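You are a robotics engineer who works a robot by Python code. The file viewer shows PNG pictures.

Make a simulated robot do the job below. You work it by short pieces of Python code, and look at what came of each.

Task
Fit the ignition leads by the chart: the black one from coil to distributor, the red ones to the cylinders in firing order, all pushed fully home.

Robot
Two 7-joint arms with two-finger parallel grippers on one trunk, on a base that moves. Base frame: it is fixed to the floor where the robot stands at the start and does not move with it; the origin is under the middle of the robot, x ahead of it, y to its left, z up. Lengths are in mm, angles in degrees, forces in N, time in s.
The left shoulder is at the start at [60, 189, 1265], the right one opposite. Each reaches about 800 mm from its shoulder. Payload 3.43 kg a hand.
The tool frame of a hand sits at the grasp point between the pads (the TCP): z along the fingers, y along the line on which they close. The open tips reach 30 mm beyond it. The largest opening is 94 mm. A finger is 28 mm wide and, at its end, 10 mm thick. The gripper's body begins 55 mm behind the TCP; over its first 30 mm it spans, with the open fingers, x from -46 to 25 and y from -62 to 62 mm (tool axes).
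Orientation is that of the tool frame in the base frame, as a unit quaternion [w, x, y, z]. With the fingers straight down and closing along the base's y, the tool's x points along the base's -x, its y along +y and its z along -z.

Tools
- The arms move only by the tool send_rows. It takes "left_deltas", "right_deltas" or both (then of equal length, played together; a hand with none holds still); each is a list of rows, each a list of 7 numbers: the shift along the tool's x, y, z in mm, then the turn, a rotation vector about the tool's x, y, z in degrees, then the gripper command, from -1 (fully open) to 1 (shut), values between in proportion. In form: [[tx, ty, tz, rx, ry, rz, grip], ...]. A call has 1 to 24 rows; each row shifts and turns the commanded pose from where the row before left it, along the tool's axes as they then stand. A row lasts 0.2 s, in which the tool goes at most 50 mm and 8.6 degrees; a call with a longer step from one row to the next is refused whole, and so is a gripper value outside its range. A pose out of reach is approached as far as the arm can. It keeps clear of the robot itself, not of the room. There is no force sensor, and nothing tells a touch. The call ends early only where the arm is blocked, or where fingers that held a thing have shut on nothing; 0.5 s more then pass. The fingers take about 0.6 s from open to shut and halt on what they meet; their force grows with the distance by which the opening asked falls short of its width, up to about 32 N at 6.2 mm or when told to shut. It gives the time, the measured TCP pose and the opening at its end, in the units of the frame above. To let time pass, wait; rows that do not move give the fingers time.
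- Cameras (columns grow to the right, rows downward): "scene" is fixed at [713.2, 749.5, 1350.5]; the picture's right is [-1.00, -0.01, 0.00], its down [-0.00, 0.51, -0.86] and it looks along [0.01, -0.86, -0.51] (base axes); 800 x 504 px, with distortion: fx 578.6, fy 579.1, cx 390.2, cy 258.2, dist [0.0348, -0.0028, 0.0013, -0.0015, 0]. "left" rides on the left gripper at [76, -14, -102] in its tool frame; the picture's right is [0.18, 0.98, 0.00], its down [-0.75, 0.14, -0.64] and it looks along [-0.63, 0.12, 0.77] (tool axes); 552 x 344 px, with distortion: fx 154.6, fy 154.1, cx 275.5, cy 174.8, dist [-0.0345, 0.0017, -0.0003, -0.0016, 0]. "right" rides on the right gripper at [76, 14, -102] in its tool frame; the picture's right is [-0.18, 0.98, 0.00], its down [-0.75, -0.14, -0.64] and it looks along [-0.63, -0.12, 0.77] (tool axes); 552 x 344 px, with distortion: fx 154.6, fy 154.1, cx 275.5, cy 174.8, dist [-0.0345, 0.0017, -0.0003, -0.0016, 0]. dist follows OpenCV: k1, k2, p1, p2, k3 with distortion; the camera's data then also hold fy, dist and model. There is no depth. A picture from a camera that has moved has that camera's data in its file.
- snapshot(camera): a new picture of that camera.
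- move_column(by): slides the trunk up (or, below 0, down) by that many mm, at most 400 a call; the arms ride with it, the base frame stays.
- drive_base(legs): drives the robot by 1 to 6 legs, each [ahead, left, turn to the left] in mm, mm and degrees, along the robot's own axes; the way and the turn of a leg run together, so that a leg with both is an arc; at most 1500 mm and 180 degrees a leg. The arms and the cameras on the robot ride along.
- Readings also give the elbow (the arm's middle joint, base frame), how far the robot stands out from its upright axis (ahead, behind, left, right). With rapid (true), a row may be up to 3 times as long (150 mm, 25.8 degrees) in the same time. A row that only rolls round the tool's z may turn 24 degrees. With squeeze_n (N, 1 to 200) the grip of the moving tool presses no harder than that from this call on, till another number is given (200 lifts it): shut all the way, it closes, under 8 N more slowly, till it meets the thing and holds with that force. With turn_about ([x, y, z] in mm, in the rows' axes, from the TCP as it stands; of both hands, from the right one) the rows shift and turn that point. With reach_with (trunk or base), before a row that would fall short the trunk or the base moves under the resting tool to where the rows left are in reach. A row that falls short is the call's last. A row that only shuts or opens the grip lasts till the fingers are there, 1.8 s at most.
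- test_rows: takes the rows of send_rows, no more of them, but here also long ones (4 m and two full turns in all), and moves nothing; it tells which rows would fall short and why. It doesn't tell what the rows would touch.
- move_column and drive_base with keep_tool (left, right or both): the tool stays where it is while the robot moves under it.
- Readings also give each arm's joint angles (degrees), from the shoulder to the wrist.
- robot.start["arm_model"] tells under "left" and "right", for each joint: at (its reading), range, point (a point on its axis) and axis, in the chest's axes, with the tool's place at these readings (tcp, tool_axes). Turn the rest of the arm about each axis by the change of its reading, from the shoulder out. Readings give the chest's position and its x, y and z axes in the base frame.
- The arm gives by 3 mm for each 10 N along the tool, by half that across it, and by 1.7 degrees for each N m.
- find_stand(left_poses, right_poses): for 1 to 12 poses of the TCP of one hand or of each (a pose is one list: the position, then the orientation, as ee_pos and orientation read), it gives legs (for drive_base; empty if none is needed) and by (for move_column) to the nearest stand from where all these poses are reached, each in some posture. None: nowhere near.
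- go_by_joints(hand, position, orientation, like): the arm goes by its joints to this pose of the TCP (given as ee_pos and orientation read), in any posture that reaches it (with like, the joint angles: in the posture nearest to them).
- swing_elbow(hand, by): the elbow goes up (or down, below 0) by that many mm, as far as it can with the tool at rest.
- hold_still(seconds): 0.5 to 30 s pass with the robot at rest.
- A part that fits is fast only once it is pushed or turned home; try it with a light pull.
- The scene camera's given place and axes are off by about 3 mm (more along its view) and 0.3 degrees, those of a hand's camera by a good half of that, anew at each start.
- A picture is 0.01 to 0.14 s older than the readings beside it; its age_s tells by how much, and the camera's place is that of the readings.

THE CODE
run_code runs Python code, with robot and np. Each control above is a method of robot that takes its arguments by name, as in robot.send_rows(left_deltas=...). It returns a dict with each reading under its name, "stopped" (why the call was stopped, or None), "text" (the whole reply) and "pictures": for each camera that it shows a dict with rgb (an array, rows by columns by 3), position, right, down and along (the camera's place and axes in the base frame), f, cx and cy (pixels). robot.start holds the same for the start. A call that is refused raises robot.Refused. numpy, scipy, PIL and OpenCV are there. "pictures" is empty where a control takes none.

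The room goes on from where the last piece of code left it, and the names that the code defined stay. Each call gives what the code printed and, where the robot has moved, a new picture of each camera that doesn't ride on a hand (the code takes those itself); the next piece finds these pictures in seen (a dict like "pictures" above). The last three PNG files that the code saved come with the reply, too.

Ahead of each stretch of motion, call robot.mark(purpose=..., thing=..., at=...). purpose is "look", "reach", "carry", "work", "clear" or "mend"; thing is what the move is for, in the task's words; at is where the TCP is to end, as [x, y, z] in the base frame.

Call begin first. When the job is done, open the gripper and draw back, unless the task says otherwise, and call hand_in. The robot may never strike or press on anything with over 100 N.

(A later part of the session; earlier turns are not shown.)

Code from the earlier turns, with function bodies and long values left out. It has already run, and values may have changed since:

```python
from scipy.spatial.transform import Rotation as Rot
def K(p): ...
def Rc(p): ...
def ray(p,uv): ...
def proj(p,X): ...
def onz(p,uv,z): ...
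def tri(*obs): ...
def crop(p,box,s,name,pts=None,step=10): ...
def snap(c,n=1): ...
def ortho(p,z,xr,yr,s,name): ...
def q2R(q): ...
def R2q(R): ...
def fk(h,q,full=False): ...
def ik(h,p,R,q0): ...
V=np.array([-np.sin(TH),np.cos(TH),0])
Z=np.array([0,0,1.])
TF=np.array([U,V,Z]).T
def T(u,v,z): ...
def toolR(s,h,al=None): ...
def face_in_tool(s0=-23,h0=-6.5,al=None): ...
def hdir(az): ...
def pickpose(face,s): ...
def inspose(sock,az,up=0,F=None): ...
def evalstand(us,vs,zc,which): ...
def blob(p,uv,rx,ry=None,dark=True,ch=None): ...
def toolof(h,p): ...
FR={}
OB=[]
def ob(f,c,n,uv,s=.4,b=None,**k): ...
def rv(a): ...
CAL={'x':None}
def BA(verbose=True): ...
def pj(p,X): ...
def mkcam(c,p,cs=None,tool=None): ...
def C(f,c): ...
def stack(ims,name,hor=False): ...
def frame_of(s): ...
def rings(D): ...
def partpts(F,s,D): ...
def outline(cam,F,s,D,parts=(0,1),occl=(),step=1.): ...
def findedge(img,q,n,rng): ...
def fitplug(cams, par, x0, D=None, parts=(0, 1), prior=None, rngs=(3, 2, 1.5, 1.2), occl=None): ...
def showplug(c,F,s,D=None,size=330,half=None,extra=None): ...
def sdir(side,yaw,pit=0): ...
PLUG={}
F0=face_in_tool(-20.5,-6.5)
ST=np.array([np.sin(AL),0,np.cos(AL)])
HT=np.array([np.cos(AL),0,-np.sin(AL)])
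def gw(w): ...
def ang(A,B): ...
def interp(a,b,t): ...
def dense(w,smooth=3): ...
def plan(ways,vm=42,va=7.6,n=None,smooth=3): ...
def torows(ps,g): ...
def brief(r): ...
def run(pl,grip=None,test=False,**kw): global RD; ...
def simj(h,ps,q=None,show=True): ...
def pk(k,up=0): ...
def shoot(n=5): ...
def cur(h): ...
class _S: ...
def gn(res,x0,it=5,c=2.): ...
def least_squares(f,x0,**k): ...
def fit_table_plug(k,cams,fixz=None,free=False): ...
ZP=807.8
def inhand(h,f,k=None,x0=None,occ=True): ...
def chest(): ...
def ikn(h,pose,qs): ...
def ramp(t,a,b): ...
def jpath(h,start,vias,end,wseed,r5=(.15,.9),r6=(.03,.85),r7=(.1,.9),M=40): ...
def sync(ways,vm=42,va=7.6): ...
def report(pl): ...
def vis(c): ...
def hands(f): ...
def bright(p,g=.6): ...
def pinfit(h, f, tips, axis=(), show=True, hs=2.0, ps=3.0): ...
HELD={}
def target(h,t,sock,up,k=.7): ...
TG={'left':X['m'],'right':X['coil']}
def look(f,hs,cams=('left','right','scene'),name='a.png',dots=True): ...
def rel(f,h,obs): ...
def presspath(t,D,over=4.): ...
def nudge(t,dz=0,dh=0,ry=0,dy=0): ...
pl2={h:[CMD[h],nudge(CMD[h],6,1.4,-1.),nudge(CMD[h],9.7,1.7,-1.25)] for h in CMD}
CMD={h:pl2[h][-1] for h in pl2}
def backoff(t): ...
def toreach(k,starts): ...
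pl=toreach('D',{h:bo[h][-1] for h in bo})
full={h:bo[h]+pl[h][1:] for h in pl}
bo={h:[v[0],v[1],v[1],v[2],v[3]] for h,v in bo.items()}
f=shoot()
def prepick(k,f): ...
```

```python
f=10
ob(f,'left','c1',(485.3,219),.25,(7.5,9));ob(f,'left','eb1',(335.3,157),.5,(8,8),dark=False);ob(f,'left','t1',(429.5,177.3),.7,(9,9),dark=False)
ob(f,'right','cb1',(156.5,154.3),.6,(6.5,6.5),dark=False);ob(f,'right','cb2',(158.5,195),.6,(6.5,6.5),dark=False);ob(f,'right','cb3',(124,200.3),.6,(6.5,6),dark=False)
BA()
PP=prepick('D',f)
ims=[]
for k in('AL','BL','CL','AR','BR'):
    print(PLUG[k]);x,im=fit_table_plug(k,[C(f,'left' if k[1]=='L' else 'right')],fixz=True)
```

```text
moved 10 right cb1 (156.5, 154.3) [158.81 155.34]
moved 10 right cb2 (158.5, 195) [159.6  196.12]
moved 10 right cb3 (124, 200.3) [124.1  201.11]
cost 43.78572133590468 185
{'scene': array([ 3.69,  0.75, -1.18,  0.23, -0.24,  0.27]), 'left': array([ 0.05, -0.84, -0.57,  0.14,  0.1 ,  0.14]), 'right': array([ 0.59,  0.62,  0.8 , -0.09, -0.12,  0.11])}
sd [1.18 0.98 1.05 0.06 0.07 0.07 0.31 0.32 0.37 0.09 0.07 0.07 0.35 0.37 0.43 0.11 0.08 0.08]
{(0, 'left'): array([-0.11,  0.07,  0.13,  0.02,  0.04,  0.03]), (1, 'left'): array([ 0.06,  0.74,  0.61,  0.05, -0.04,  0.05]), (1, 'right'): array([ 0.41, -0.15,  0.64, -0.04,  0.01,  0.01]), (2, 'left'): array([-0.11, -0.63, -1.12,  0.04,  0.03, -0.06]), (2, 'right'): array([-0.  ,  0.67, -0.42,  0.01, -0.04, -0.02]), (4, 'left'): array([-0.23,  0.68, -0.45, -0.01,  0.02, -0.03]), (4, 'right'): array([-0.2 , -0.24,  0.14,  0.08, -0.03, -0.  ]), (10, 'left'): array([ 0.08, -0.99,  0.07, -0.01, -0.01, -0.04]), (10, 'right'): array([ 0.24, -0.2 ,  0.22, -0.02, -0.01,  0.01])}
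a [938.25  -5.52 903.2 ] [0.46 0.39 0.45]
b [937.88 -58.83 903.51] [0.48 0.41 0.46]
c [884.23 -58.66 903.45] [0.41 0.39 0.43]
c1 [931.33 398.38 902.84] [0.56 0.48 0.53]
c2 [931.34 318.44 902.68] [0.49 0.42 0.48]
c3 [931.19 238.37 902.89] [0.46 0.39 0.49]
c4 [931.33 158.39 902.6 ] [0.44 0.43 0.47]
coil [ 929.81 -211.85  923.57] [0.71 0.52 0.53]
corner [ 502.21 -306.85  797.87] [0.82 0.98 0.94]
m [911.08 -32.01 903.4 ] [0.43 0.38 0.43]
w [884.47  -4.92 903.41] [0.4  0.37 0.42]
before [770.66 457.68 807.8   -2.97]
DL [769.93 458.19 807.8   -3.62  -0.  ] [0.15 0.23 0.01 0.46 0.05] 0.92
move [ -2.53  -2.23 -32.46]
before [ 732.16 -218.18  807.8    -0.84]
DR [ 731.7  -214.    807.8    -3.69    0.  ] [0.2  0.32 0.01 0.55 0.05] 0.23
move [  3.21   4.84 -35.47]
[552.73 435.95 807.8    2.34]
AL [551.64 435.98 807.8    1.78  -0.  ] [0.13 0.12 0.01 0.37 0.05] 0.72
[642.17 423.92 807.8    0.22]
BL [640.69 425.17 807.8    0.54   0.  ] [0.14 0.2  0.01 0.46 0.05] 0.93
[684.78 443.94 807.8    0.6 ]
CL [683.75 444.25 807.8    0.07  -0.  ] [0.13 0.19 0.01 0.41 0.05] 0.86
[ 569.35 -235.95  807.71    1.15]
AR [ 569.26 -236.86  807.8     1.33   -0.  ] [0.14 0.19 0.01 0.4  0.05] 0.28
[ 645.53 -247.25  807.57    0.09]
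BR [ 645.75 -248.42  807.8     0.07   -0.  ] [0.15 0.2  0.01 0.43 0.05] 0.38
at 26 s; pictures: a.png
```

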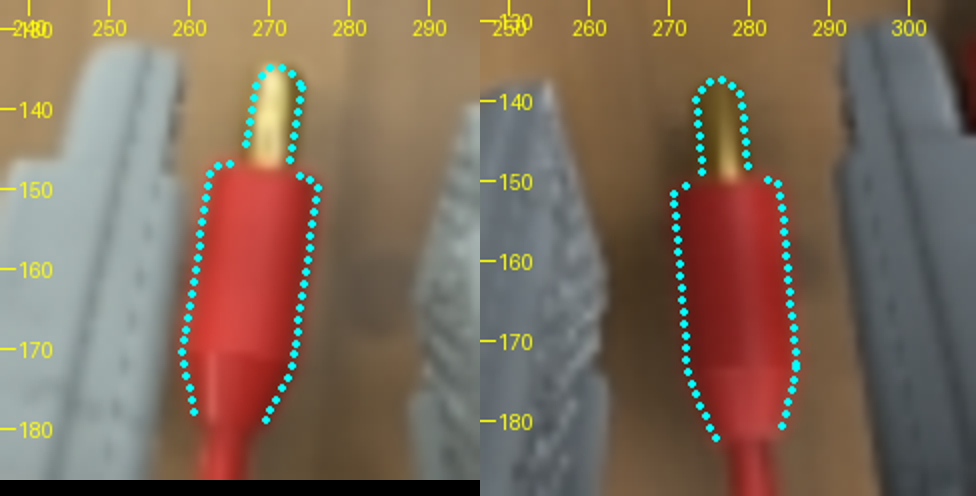

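```python
OB[:]=[o for o in OB if not(o[0]==10 and o[1]=='right')]
PLUG['DR'][3]=-3.2;PP=prepick('D',10)
def grasp(PP,thing):
    global CMD
    pl=plan({h:[v[0],(v[1][0]+Z*14,v[1][1]),v[1]] for h,v in PP.items()},n=4)
    for h in pl: pl[h]+=[pl[h][-1]]*2
    g=[gw(32)]*5+[1]
    robot.mark(purpose='reach',thing=thing,at=pl['right'][-1][0].tolist())
    run(pl,{'left':g,'right':g});CMD={h:pl[h][-1] for h in pl};f=shoot(3);ims=[]
    for h in pl:
        c=C(f,h);t=c['tool'];ims.append(showplug(c,t[0]+t[1]@F0,t[1]@ST,size=500,half=35));HELD[h]=(F0,ST)
    stack(ims,'a.png',True)
grasp(PP,'red lead for cylinder 4')
X=CAL['X']
def carry(sl,azl,sr,azr,seedr,up=34,vr=None):
    el=inspose(X[sl],azl,up);er=inspose(X[sr],azr,up);a=(CMD['left'][0]+CMD['left'][1]@F0)@TF;b=(CMD['right'][0]+CMD['right'][1]@F0)@TF
    l3=X[sl]+hdir(azl)*25+Z*52;l2=X[sl]+hdir(azl)*105+V*25+Z*58
    r3=X[sr]+hdir(azr)*30+Z*48;r2=X[sr]+hdir(azr)*115+Z*55 if vr is None else vr
    L2=l2@TF;R2=r2@TF
    ways={'left':jpath('left',CMD['left'],[(.08,T(a[0]+1,a[1]-4,842)),(.25,T(a[0]+(L2[0]-a[0])*.2,a[1]+(L2[1]-a[1])*.3,905)),(.68,l2),(.88,l3)],el,[-25,-30,5],r5=(.12,.85),r6=(.03,.85),r7=(.1,.85)),
    'right':jpath('right',CMD['right'],[(.08,T(b[0]+1,b[1]+4,842)),(.25,T(b[0]+(R2[0]-b[0])*.2,b[1]+(R2[1]-b[1])*.3,905)),(.68,r2),(.88,r3)],er,seedr,r5=(.12,.85),r6=(.03,.85),r7=(.1,.85))}
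    return sync(ways)
pl=carry('c4',20,'b',-42,[-60,-34,18]);report(pl);run(pl,test=True)
```

```text
before [770.66 457.68 807.8   -2.97]
DL [769.93 458.19 807.8   -3.62  -0.  ] [0.15 0.23 0.01 0.46 0.05] 0.92
move [ -2.53  -2.23 -32.46]
before [ 732.16 -218.18  807.8    -3.2 ]
DR [ 731.7  -214.03  807.8    -3.69    0.  ] [0.2  0.32 0.01 0.55 0.05] 0.22
move [  3.88   4.79 -35.47]
t 28.1 stopped None
  left [768.36 424.48 832.4 ] 15.0 [3.7, 57.2, 62.4, 53.0, -89.9, 46.0, -10.3]
  right [ 734.78 -181.49  832.5 ] 15.3 [-15.8, 66.0, 40.9, 73.8, -71.5, 45.7, 1.2]
  err left [-0.69  1.09  1.75] 0.54
  err right [-0.02 -1.08  0.36] 0.16
frame 11
left [  4.  58.  62.  53. -90.  46. -10.] [ -7.  27.  63.  73. -20. -28.   8.] 0.01
right [-16.  67.  41.  73. -71.  46.   1.] [  7.  45.  35.  84. -65. -35.  21.] 0.01
l face[770. 458. 808.] pin[0.1 1.  0. ] cam[754. 405. 958.] | r face[ 732. -214.  808.] pin[-0.1 -1.   0. ] cam[ 721. -160.  958.] | back 597 wr 314
l face[770. 457. 828.] pin[ 0.1  1.  -0. ] cam[754. 405. 979.] | r face[ 732. -212.  828.] pin[-0.1 -1.  -0. ] cam[ 722. -160.  979.] | back 594 wr 315
l face[773. 442. 863.] pin[ 0.1  1.  -0.1] cam[ 752.  404. 1017.] | r face[ 736. -206.  863.] pin[-0.1 -1.  -0.1] cam[ 722. -169. 1017.] | back 574 wr 329
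l face[777. 416. 886.] pin[ 0.   1.  -0.2] cam[ 750.  391. 1042.] | r face[ 745. -199.  886.] pin[-0.2 -1.  -0.2] cam[ 723. -176. 1043.] | back 541 wr 332
l face[782. 391. 902.] pin[-0.   1.  -0.3] cam[ 747.  380. 1058.] | r face[ 754. -192.  902.] pin[-0.2 -0.9 -0.3] cam[ 723. -183. 1059.] | back 512 wr 339
l face[785. 372. 912.] pin[-0.1  0.9 -0.4] cam[ 743.  373. 1066.] | r face[ 762. -186.  912.] pin[-0.2 -0.9 -0.4] cam[ 722. -189. 1067.] | back 491 wr 353
l face[789. 355. 920.] pin[-0.1  0.9 -0.5] cam[ 738.  366. 1072.] | r face[ 770. -182.  920.] pin[-0.3 -0.8 -0.5] cam[ 721. -195. 1071.] | back 472 wr 369
l face[792. 339. 928.] pin[-0.1  0.8 -0.5] cam[ 732.  359. 1075.] | r face[ 777. -177.  927.] pin[-0.3 -0.8 -0.6] cam[ 720. -200. 1074.] | back 456 wr 384
l face[796. 323. 935.] pin[-0.2  0.8 -0.6] cam[ 727.  351. 1076.] | r face[ 785. -173.  934.] pin[-0.3 -0.7 -0.7] cam[ 719. -204. 1076.] | back 440 wr 400
l face[800. 307. 941.] pin[-0.2  0.7 -0.7] cam[ 721.  341. 1076.] | r face[ 794. -169.  940.] pin[-0.3 -0.6 -0.7] cam[ 719. -207. 1076.] | back 426 wr 414
l face[804. 290. 946.] pin[-0.2  0.6 -0.8] cam[ 716.  330. 1075.] | r face[ 803. -164.  945.] pin[-0.3 -0.6 -0.8] cam[ 720. -208. 1074.] | back 411 wr 427
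l face[809. 274. 951.] pin[-0.2  0.5 -0.8] cam[ 712.  317. 1072.] | r face[ 813. -159.  950.] pin[-0.3 -0.5 -0.8] cam[ 721. -209. 1071.] | back 396 wr 438
l face[814. 257. 956.] pin[-0.2  0.4 -0.9] cam[ 709.  302. 1067.] | r face[ 823. -154.  954.] pin[-0.2 -0.4 -0.9] cam[ 724. -209. 1066.] | back 380 wr 447
l face[822. 240. 959.] pin[-0.2  0.3 -0.9] cam[ 707.  284. 1061.] | r face[ 836. -147.  957.] pin[-0.2 -0.3 -0.9] cam[ 729. -206. 1059.] | back 364 wr 452
l face[831. 222. 960.] pin[-0.2  0.2 -1. ] cam[ 708.  265. 1053.] | r face[ 850. -138.  958.] pin[-0.2 -0.2 -1. ] cam[ 736. -202. 1050.] | back 344 wr 454
l face[849. 202. 960.] pin[-0.2  0.1 -1. ] cam[ 717.  243. 1041.] | r face[ 869. -123.  958.] pin[-0.1 -0.1 -1. ] cam[ 749. -193. 1037.] | back 317 wr 447
l face[881. 181. 958.] pin[-0.1  0.  -1. ] cam[ 741.  218. 1025.] | r face[895. -99. 955.] pin[-0.1 -0.  -1. ] cam[ 772. -177. 1020.] | back 277 wr 428
l face[918. 163. 950.] pin[-0.  0. -1.] cam[ 772.  201. 1006.] | r face[925. -71. 948.] pin[-0.  0. -1.] cam[ 803. -158. 1003.] | back 234 wr 400
l face[931. 158. 937.] pin[-0.  0. -1.] cam[786. 197. 991.] | r face[938. -59. 938.] pin[-0. -0. -1.] cam[ 817. -149.  991.] | back 217 wr 388
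18 every row is in reach
at 28 s; pictures: scene, a.png
```

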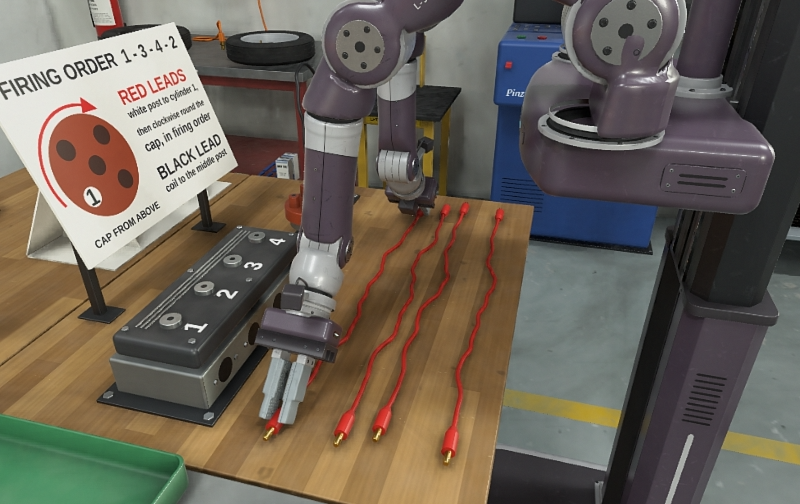

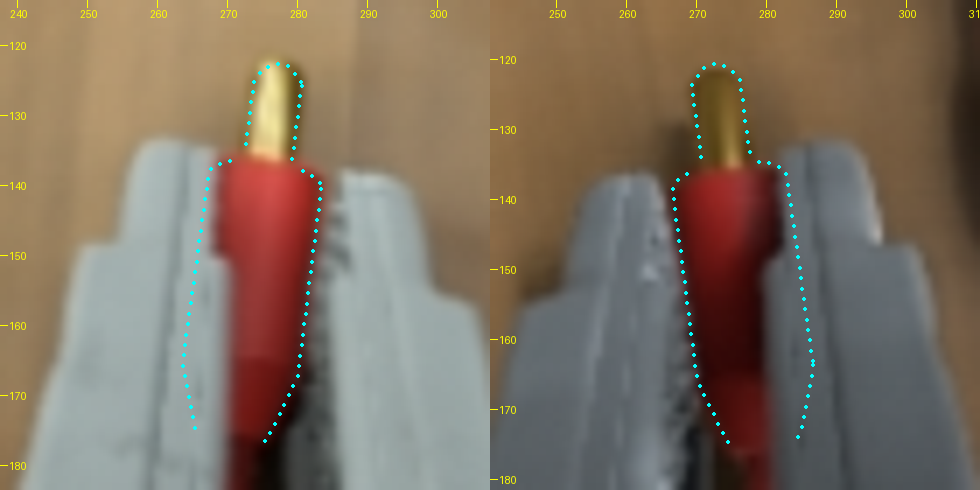

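```python
TG={'left':X['c4'],'right':X['b']}
robot.mark(purpose='carry',thing='red lead for cylinder 4',at=pl['right'][-1][0].tolist())
run({h:v[:16] for h,v in pl.items()})
f=shoot(3)
crop(FR[f]['left'],(0,0,552,344),2,'a.png',step=20);crop(FR[f]['right'],(0,0,552,344),2,'b.png',step=20)
crop(FR[f]['scene'],(150,0,450,300),4,'c.png',step=20)
```

```text
t 31.8 stopped None
  left [832.   206.25 995.1 ] 15.0 [-2.3, 8.2, 69.4, 86.9, -30.5, -18.7, 9.0]
  right [ 856.04 -134.81  995.  ] 15.3 [13.7, 40.9, 20.1, 110.0, -61.8, -29.2, 13.2]
  err left [-0.57 -2.02 -2.4 ] 0.24
  err right [ 2.05 -0.61 -0.39] 0.52
frame 12
at 32 s; pictures: scene, a.png, b.png, c.png
```

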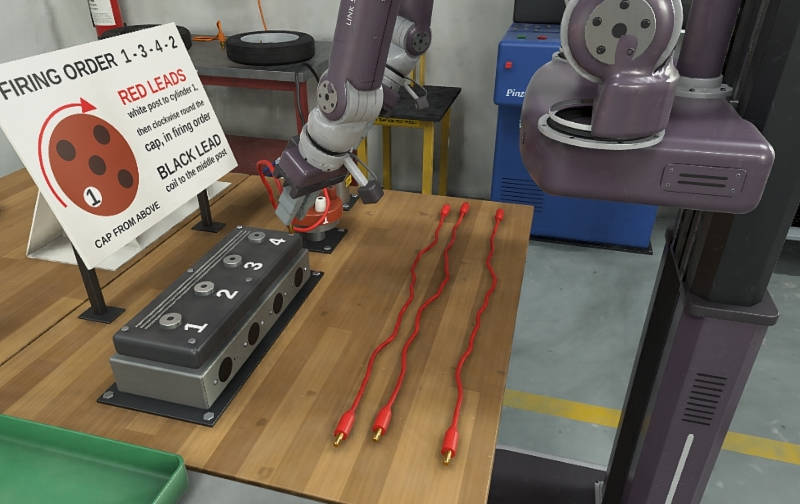

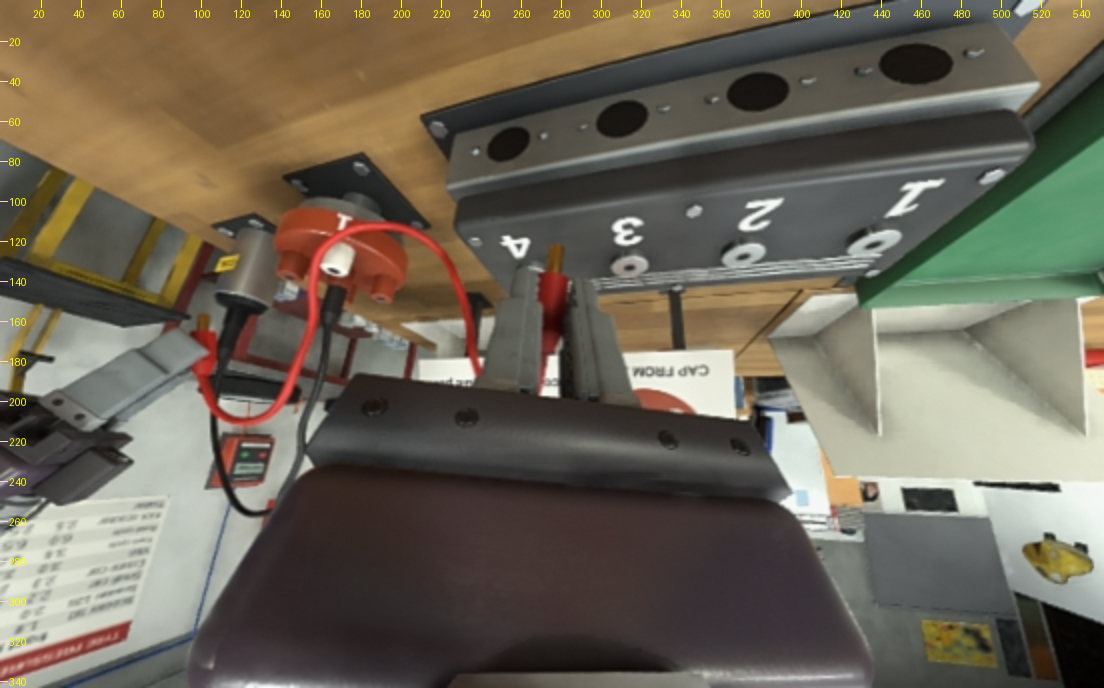

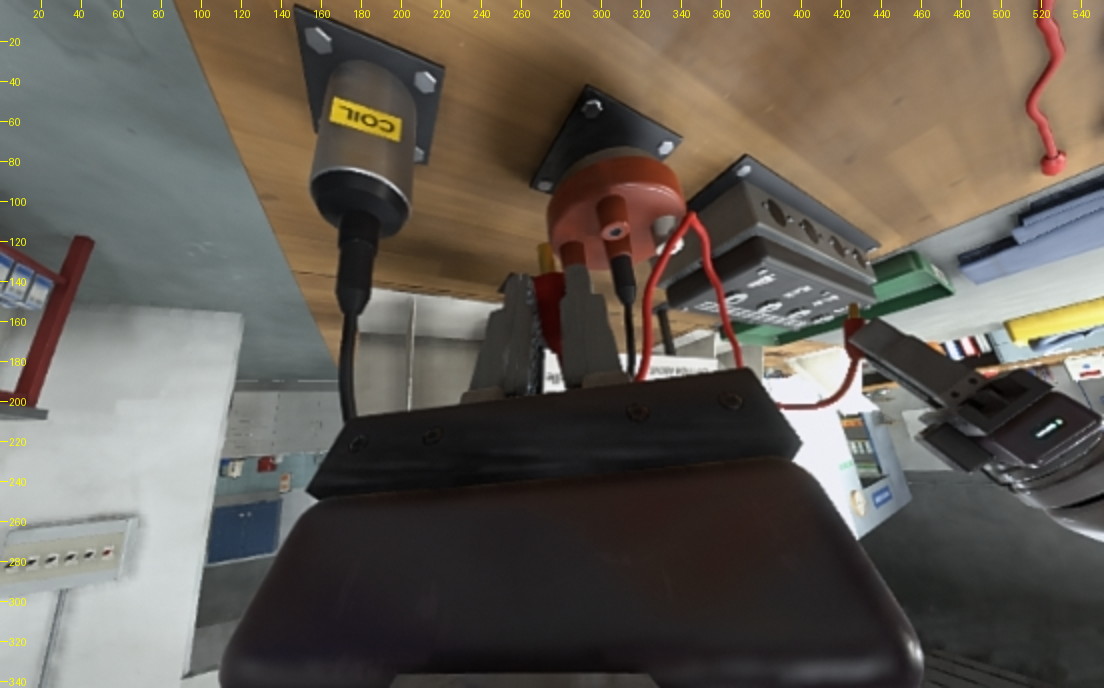

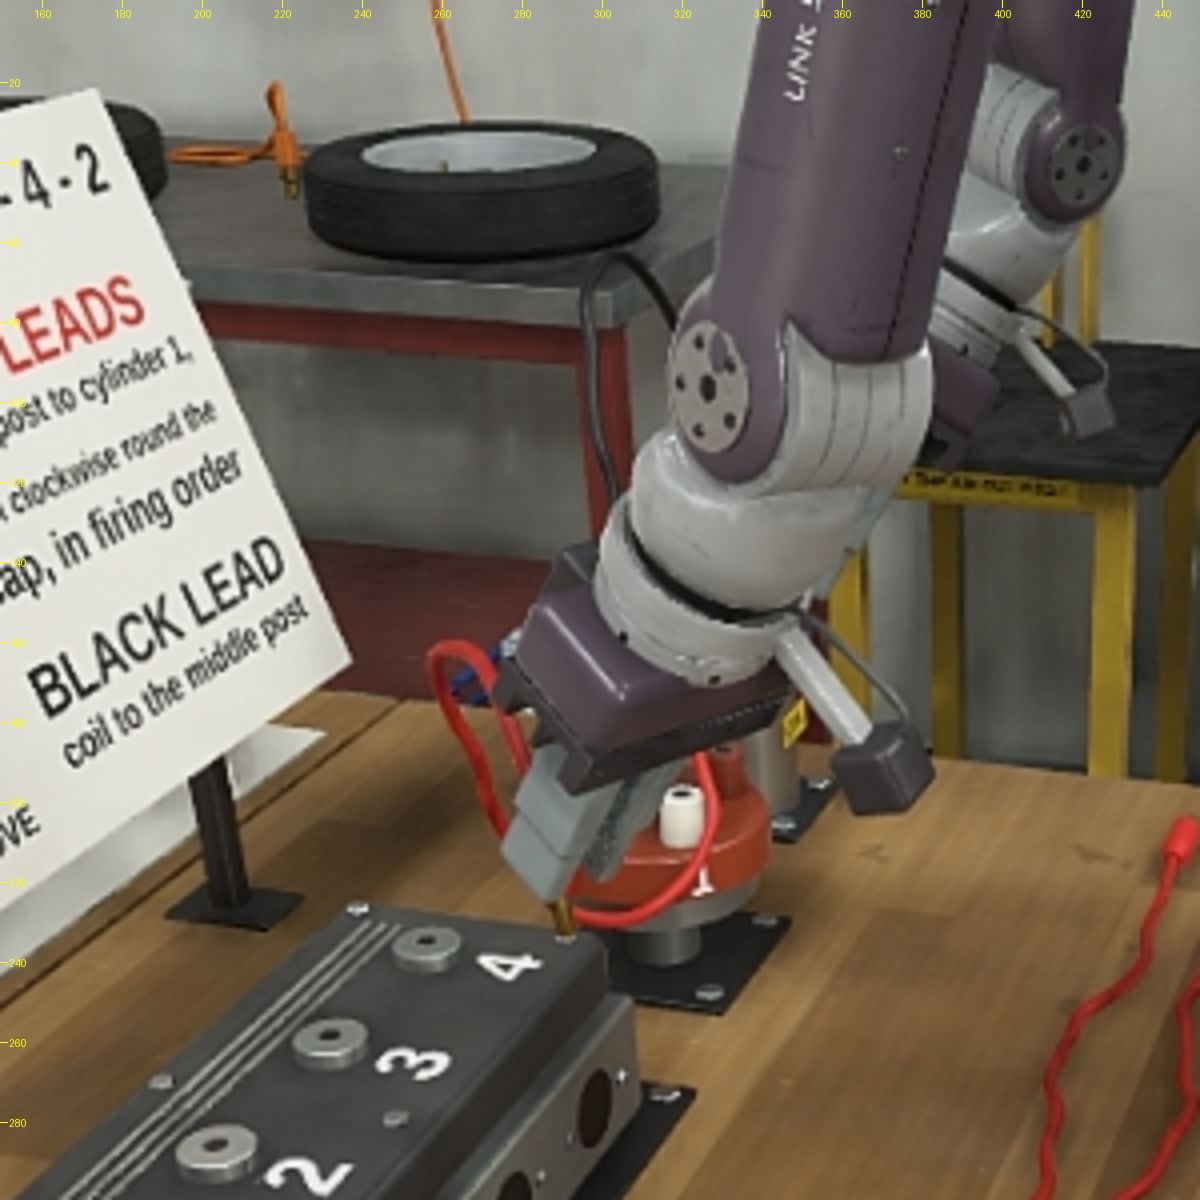

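```python
f=12
print('loop',tri((C(f,'left'),(190,112)),(C(f,'right'),(345,106)),(C(f,'scene'),(302,228)))[0]@TF)
def sideview(f,name='a.png',cams=('left','right','scene'),hw=20):
    rows=[]
    for h in('left','right'):
        t=C(f,h)['tool'];F=t[0]+t[1]@HELD[h][0];s=t[1]@HELD[h][1];ims=[]
        for c in cams:
            cc=C(f,c);sg=np.sign((cc['position']-t[0])@t[1][:,1])
            P3=np.array([F+16.7*s,F,F-37.4*s]+[t[0]+t[1]@np.array([x,sg*17.6,30]) for x in(-14,14)]);pts=pj(cc,P3);m=np.clip(pj(cc,F-10*s),0,800);w=hw if c!=h else 30
            print(h,c,pts.round(1).tolist())
            ims.append(crop(bright(cc,.7),(int(m[0])-w,int(m[1])-w,int(m[0])+w,int(m[1])+w),480//(2*w),None,pts,step=5))
        rows.append(stack(ims,None,True))
    stack(rows,name)
sideview(f)
```

```text
loop [892.02  36.94 859.24]
left left [[277.4, 124.0], [275.4, 139.5], [270.6, 175.8], [255.1, 157.8], [258.2, 132.6]]
left right [[425.6, 152.1], [426.6, 160.2], [428.7, 179.0], [424.6, 168.4], [437.9, 157.2]]
left scene [[290.7, 232.4], [288.7, 222.0], [284.0, 198.1], [274.2, 212.0], [285.4, 225.9]]
right left [[103.6, 155.9], [102.4, 164.9], [99.5, 185.7], [103.5, 174.1], [88.1, 161.9]]
right right [[272.6, 122.1], [274.7, 137.7], [279.7, 174.4], [295.3, 156.2], [291.9, 130.6]]
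right scene [[348.2, 157.6], [346.4, 149.9], [342.5, 132.2], [343.8, 144.0], [355.5, 150.3]]
at 32 s; pictures: a.png
```

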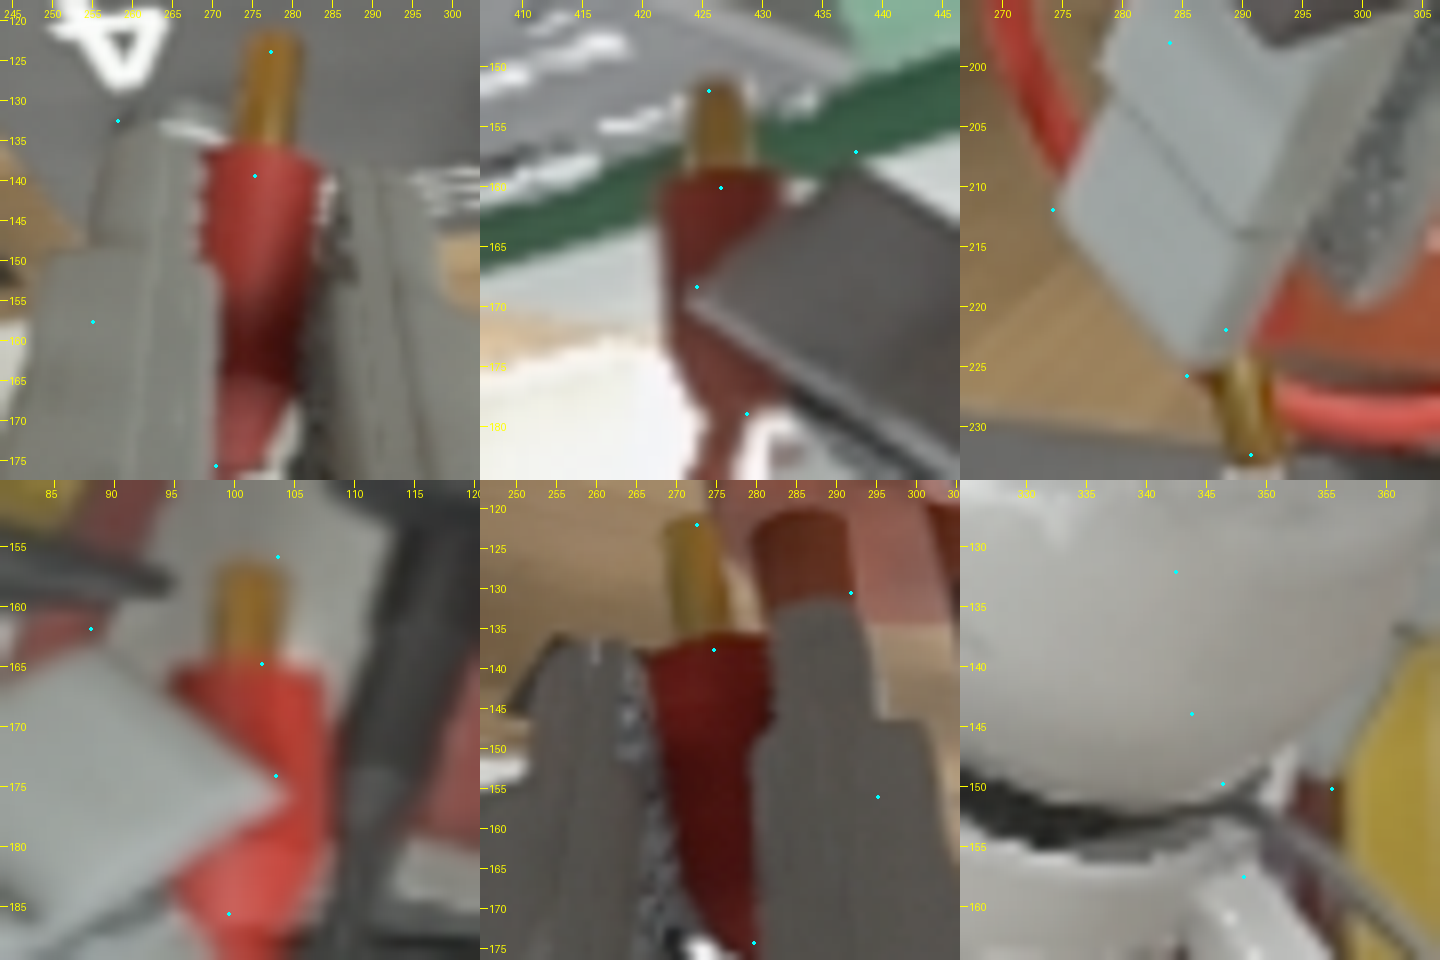

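```python
stack([pinfit('left',12,{'left':(277.7,122.3),'right':(426.8,150.5)},[('left',(276,136)),('right',(427,158.4)),('right',(427.6,178.4))],ps=10),
pinfit('right',12,{'right':(271.8,121.6),'left':(100.4,155.2)},[('right',(273.4,136)),('left',(100.4,164)),('left',(100.5,186))],ps=10)],'a.png')
def hpose(h,face,az,k=1.):
    F,s=HELD[h];R=toolR(-Z,hdir(az));R=Rot.from_rotvec(np.cross(R@s,-Z)*k).as_matrix()@R;return face-R@F,R
TG={'left':X['c3'],'right':X['a']}
CMD={h:pl[h][15] for h in pl}
pl=plan({'left':[CMD['left'],hpose('left',T(860,255,965),12,.3),hpose('left',T(925,262,962),7,.6),hpose('left',TG['left']+Z*50,5),hpose('left',TG['left']+Z*30,5)],
'right':[CMD['right'],hpose('right',T(850,-65,966),-20,0),hpose('right',T(862,15,966),10,.5),hpose('right',T(928,12,958),27),hpose('right',TG['right']+Z*30,28)]},vm=30)
report(pl);run(pl,test=True);simj('right',pl['right'])
```

```text
left s,y,h,yaw,pitch [ 1.56  0.04 -0.56 -0.22  3.36] res [ 0.04 -1.23 -0.44  2.49 -0.4  -0.1   0.12  0.39  0.05 -0.28 -0.22  0.34] 
   tip [843.85 203.53 939.75] face [847.45 201.05 956.18] dir [-12.13   8.35]
right s,y,h,yaw,pitch [-0.53 -0.44  0.48  0.16  5.39] res [-0.26 -1.62  0.53  3.01  1.11  0.24 -0.09 -0.13 -0.64  0.24  0.16  0.54] 
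   tip [ 865.81 -127.24  942.12] face [ 869.36 -124.51  958.52] dir [-11.94  -9.22]
l face[849. 202. 960.] pin[-0.2  0.1 -1. ] cam[ 717.  243. 1041.] | r face[ 869. -123.  958.] pin[-0.1 -0.1 -1. ] cam[ 749. -193. 1037.] | back 317 wr 447
l face[850. 208. 961.] pin[-0.1  0.1 -1. ] cam[ 716.  247. 1039.] | r face[ 866. -111.  959.] pin[-0.1 -0.1 -1. ] cam[ 740. -177. 1033.] | back 313 wr 438
l face[853. 221. 962.] pin[-0.1  0.1 -1. ] cam[ 714.  254. 1033.] | r face[860. -89. 962.] pin[-0.1 -0.  -1. ] cam[ 724. -142. 1027.] | back 305 wr 419
l face[857. 233. 964.] pin[-0.1  0.  -1. ] cam[ 713.  261. 1028.] | r face[857. -67. 964.] pin[-0. -0. -1.] cam[ 713. -106. 1021.] | back 298 wr 395
l face[863. 245. 965.] pin[-0.  0. -1.] cam[ 715.  267. 1022.] | r face[857. -47. 965.] pin[ 0. -0. -1.] cam[ 707.  -68. 1018.] | back 291 wr 366
l face[877. 254. 965.] pin[ 0.  0. -1.] cam[ 726.  271. 1018.] | r face[859. -27. 965.] pin[ 0. -0. -1.] cam[ 707.  -29. 1016.] | back 282 wr 332
l face[892. 258. 965.] pin[ 0. -0. -1.] cam[ 741.  270. 1015.] | r face[863.  -9. 965.] pin[ 0. -0. -1.] cam[ 712.    8. 1014.] | back 269 wr 293
l face[908. 259. 964.] pin[ 0. -0. -1.] cam[ 756.  268. 1014.] | r face[872.   5. 964.] pin[ 0. -0. -1.] cam[ 723.   41. 1011.] | back 257 wr 256
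l face[924. 256. 962.] pin[ 0. -0. -1.] cam[ 771.  261. 1010.] | r face[888.  13. 963.] pin[ 0.1 -0.  -1. ] cam[ 745.   67. 1007.] | back 246 wr 218
l face[930. 244. 956.] pin[ 0.1 -0.  -1. ] cam[ 777.  246. 1002.] | r face[915.  11. 959.] pin[ 0.1 -0.  -1. ] cam[778.  84. 999.] | back 232 wr 179
l face[932. 238. 942.] pin[ 0.1 -0.  -1. ] cam[778. 238. 988.] | r face[936.   2. 944.] pin[ 0.1 -0.  -1. ] cam[805.  85. 983.] | back 235 wr 168
l face[932. 238. 934.] pin[ 0.1 -0.  -1. ] cam[778. 238. 980.] | r face[941.  -6. 933.] pin[ 0.1 -0.  -1. ] cam[811.  78. 972.] | back 243 wr 175
11 every row is in reach
right [ 849. -122.  995.] [ 11.  39.  24. 111. -50. -32.   7.] 0.0
right [840. -99. 996.] [  7.  36.  30. 114. -33. -39.  -0.] 0.0
right [834. -75. 997.] [ -0.  34.  33. 115. -19. -46.  -2.] 0.0
right [833. -52. 997.] [ -8.  34.  35. 116.  -4. -49.  -1.] 0.0
right [834. -30. 997.] [-17.  35.  34. 115.  11. -50.   1.] 0.0
right [837.  -9. 997.] [-25.  37.  32. 113.  25. -48.   1.] 0.0
right [846.   9. 996.] [-30.  40.  29. 109.  40. -46.  -2.] 0.0
right [863.  20. 993.] [-33.  45.  25. 104.  54. -44.  -7.] 0.0
right [890.  22. 989.] [-33.  51.  20.  98.  66. -43. -15.] 0.0
right [912.  14. 974.] [-32.  57.  17.  91.  73. -43. -19.] 0.0
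right [916.   7. 963.] [-30.  59.  17.  90.  71. -43. -18.] 0.0
at 32 s; pictures: scene, a.png
```

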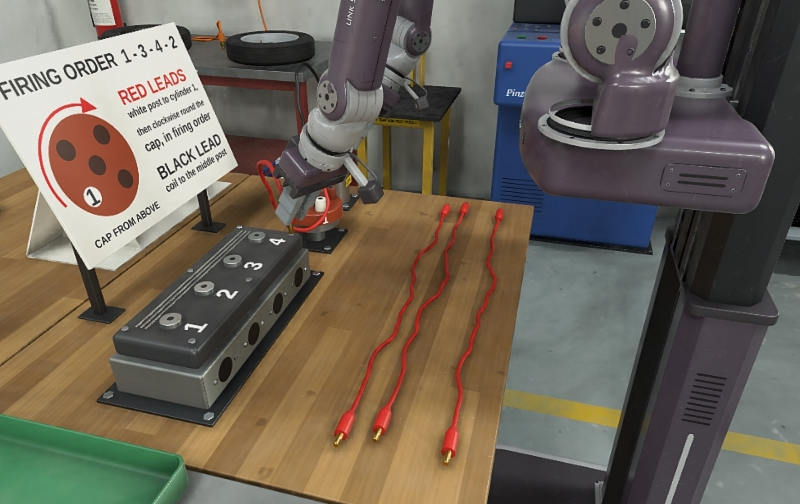

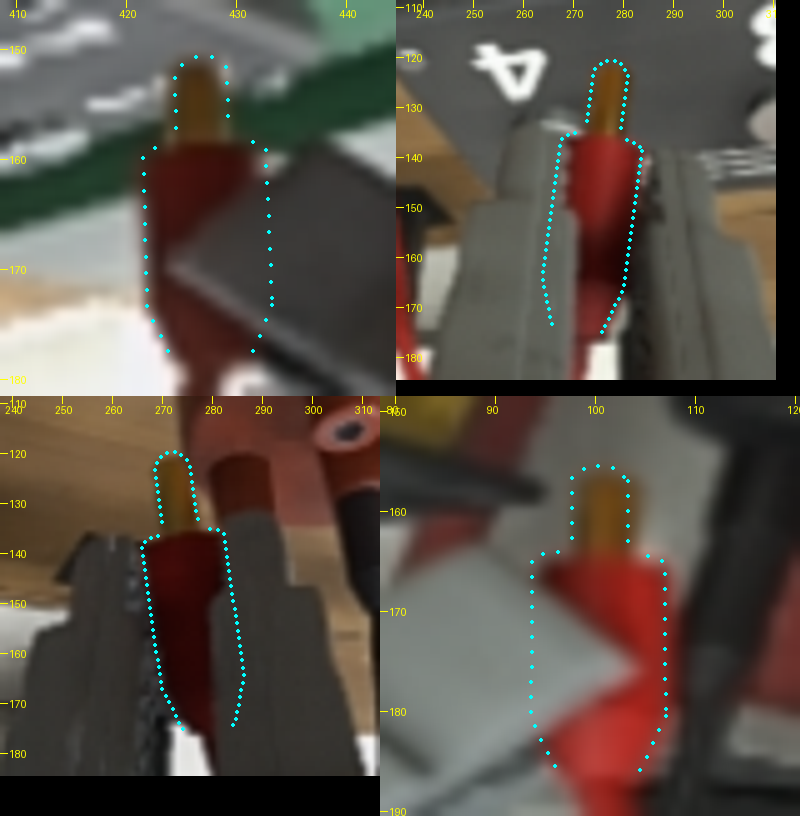

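```python
robot.mark(purpose='carry',thing='red lead for cylinder 3',at=pl['right'][-1][0].tolist())
run(pl);CMD={h:pl[h][-1] for h in pl}
f=shoot();hands(f);look(f,TG,name='c.png')
```

```text
t 34.9 stopped None
  left [904.78 239.16 965.2 ] 15.0 [-0.6, 22.0, 74.3, 68.2, -6.1, -31.7, 1.5]
  right [917.04   8.22 963.  ] 15.7 [-30.4, 56.7, 20.0, 88.3, 71.5, -42.8, -18.8]
  err left [-1.72 -0.45 -1.6 ] 0.61
  err right [1.84 0.49 0.9 ] 0.28
frame 13
left tip-sock [-2.02 -0.31 11.24] face-sock [-1.92 -0.41 28.24]
    left [[279.3, 112.1], [277.7, 121.9], [275.6, 137.8]]
    right [[9832485.4, -5189153.8], [45112366.0, -20979241.9], [53350752.1, -19838912.5]]
    scene [[231.9, 258.2], [232.1, 251.7], [230.5, 242.1]]
right tip-sock [ 1.82  0.69 13.84] face-sock [ 1.82  0.61 30.84]
    left [[61.9, 89.9], [61.5, 102.7], [58.1, 117.0]]
    right [[268.0, 107.0], [271.7, 121.1], [274.1, 137.6]]
    scene [[293.3, 194.8], [291.5, 187.9], [290.7, 179.6]]
at 35 s; pictures: scene, a.png, b.png, c.png
```

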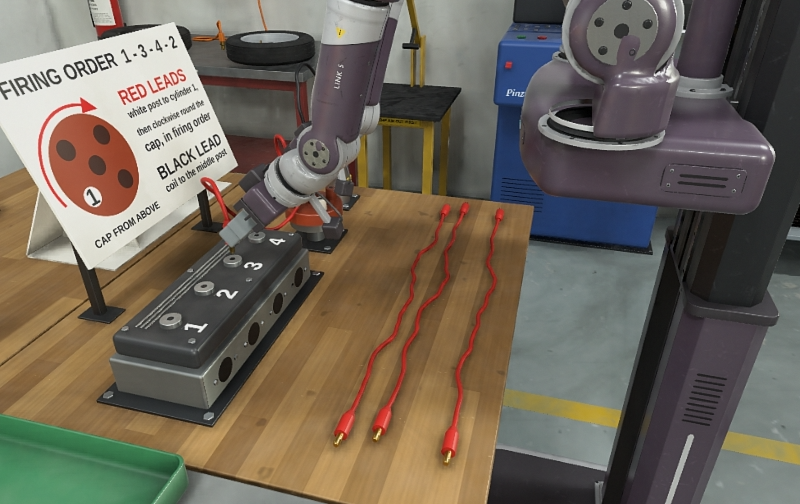

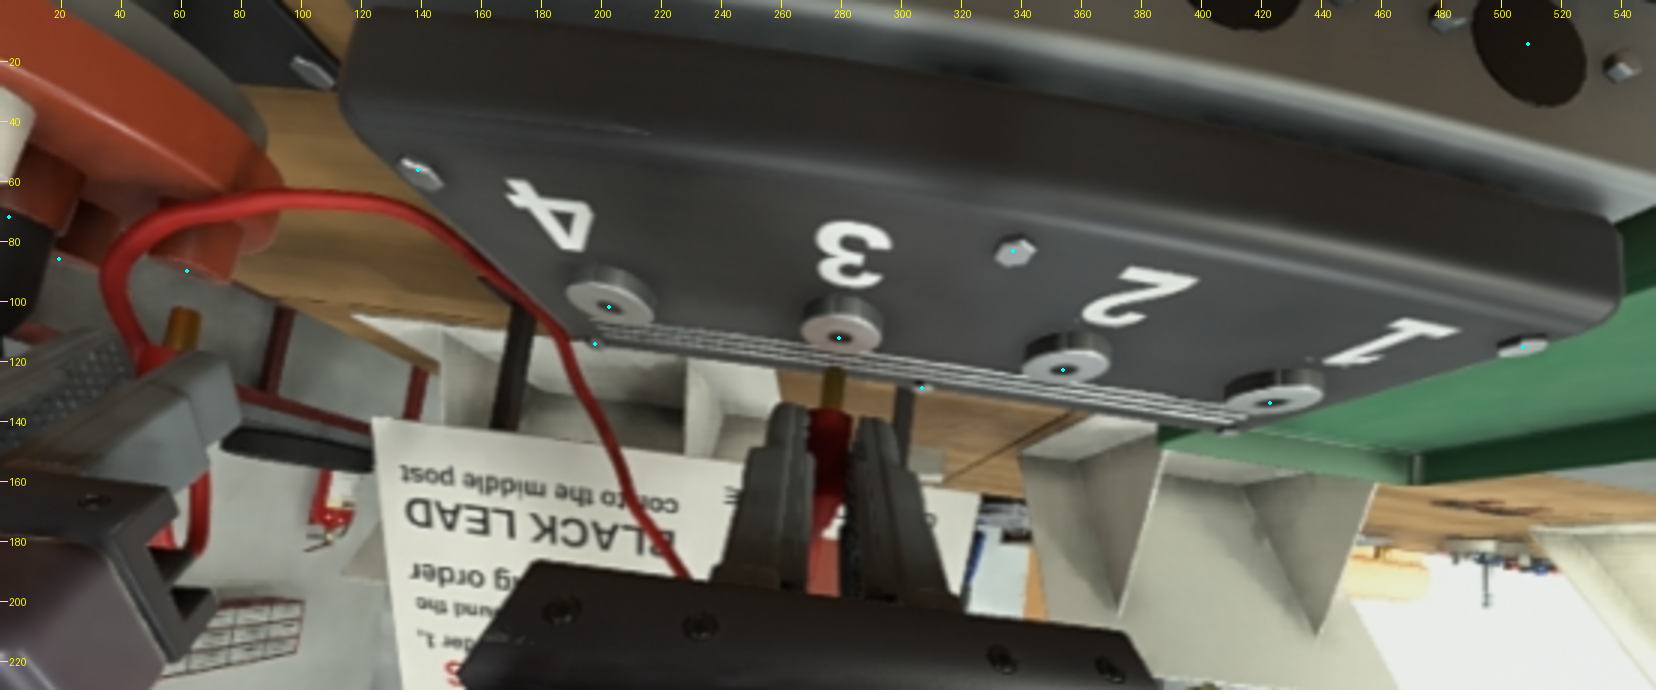

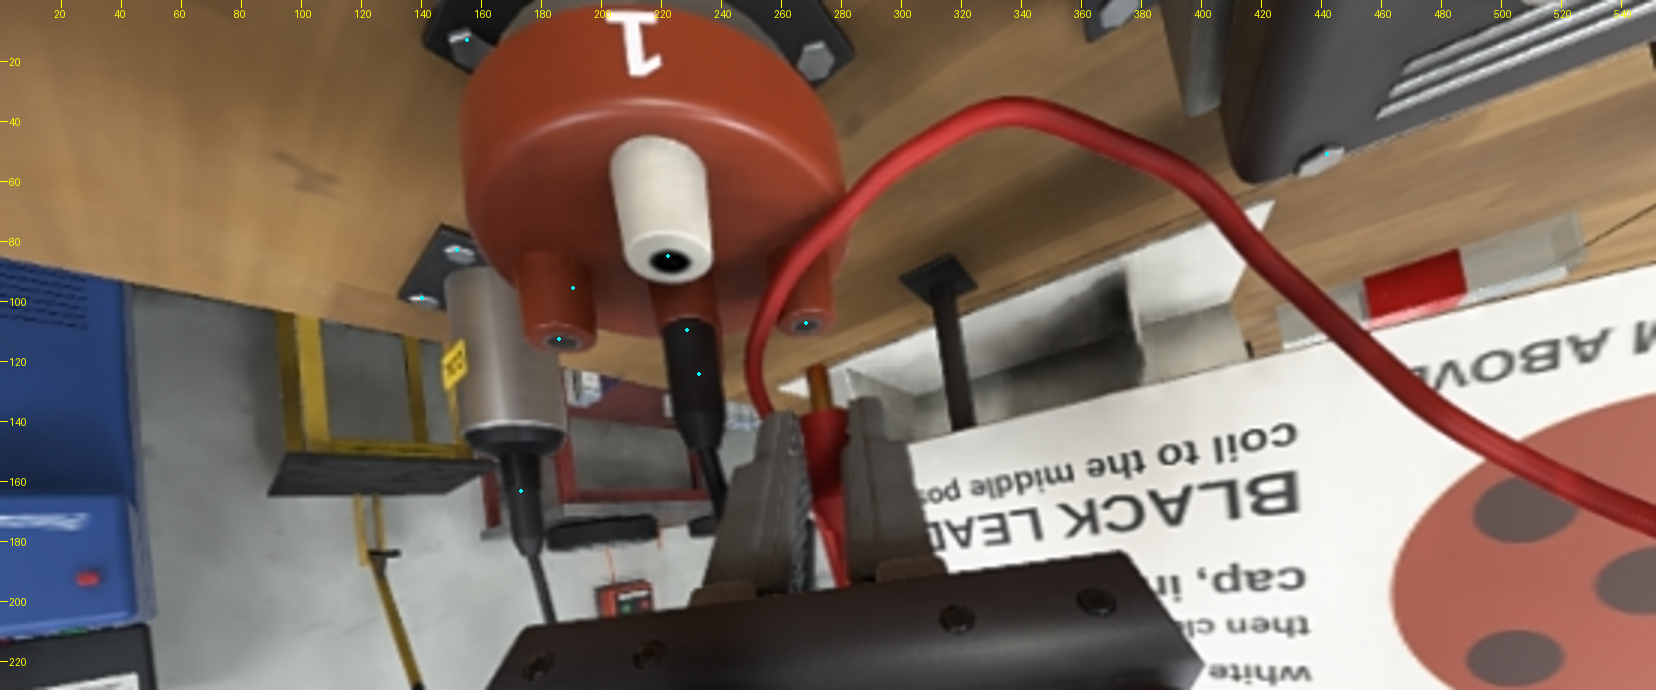

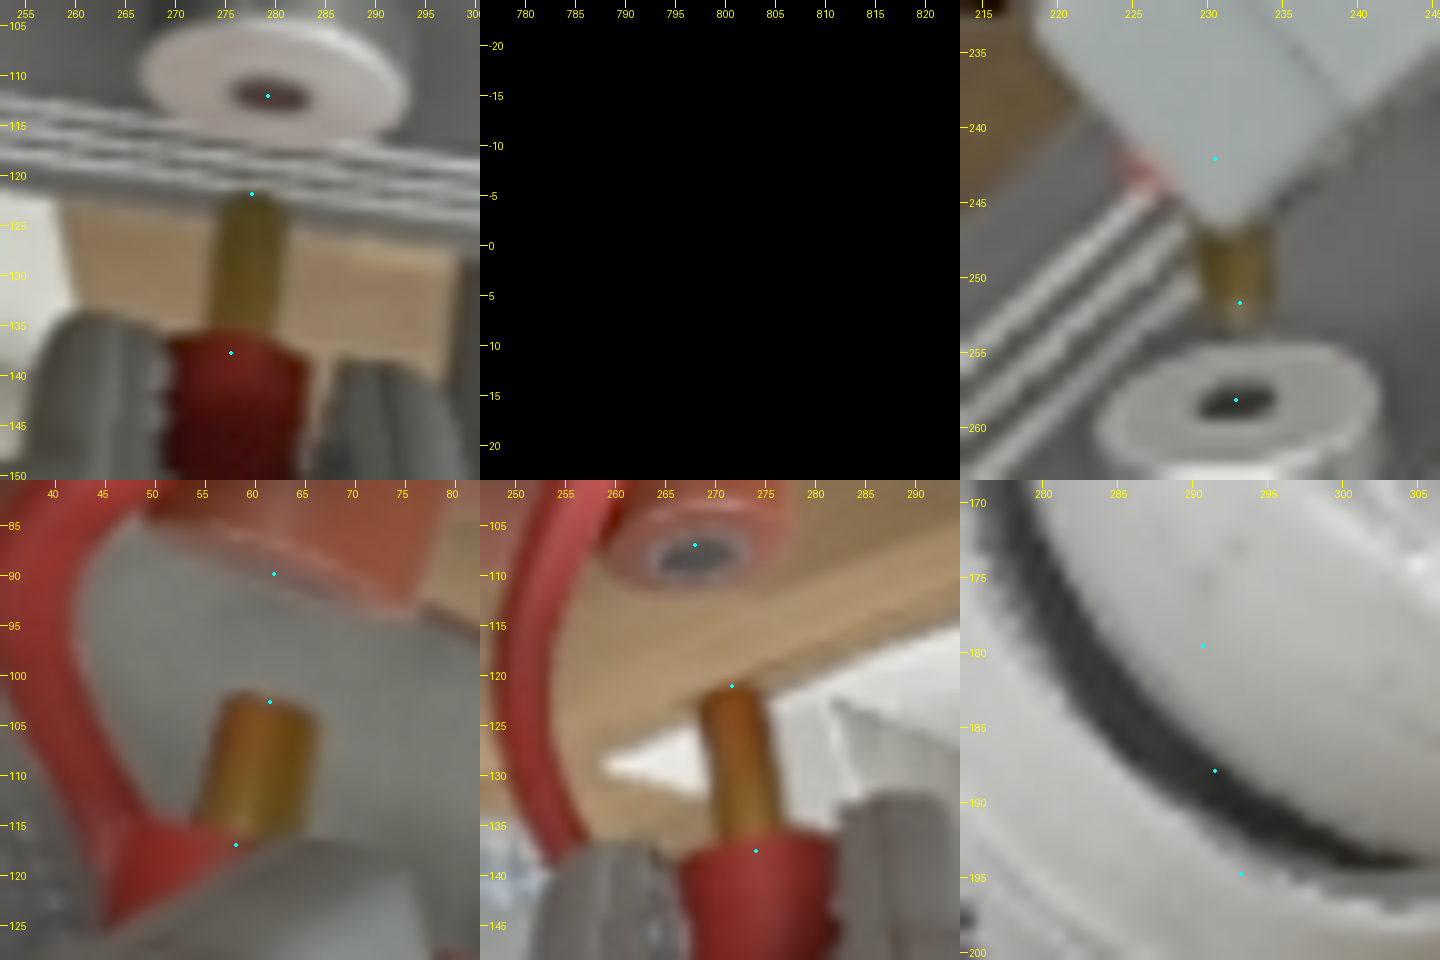

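```python
f=13
def curve(cA,ptsA,cB,ptsB):
    B=np.array(ptsB,float);B=np.concatenate([np.linspace(a,b,20) for a,b in zip(B[:-1],B[1:])])
    for a in ptsA:
        rs=[tri((cA,a),(cB,b)) for b in B];i=np.argmin([r[1][0] for r in rs]);print(a,(rs[i][0]@TF).round(),rs[i][1])
curve(C(f,'right'),[(255,137),(250,120),(258,95),(280,70)],C(f,'left'),[(48,118),(41,106),(36,92),(44,77),(60,69),(80,66),(100,65)])
curve(C(f,'right'),[(335,36),(400,62),(440,110),(500,155)],C(f,'left'),[(80,66),(100,65),(135,70),(160,88),(185,110),(205,155),(225,190)])
DL=rel(f,'left',{'left':((279.5,112.1),(278,122.3)),'scene':((231.8,258.3),(232.1,252.4))})
DR=rel(f,'right',{'left':((62.3,90.2),(61.9,103.2)),'right':((268.1,108.1),(271.5,121.4))})
crop(FR[f]['scene'],(190,90,370,270),6,'a.png');crop(bright(FR[f]['left']),(0,40,130,220),6,'b.png');crop(bright(FR[f]['right']),(200,70,330,210),7,'c.png')
```

```text
(255, 137) [944. -33. 925.] [0.1, 0.1]
(250, 120) [931. -25. 911.] [0.2, 0.2]
(258, 95) [922.  -4. 898.] [0.1, 0.1]
(280, 70) [909.  29. 898.] [0.0, 0.0]
(335, 36) [951.  63. 864.] [0.0, 0.0]
(400, 62) [987. 106. 889.] [0.3, 0.3]
(440, 110) [1004.  129.  935.] [0.7, 0.7]
(500, 155) [1012.  162.  982.] [0.6, 0.6]
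left tip-hole [-2.07 -0.08 11.6 ] [ 0.16 -0.31 -0.14 -0.52]
right tip-hole [ 1.66  0.76 13.81] [ 0.   -0.47  0.2   0.38]
at 35 s; pictures: a.png, b.png, c.png
```

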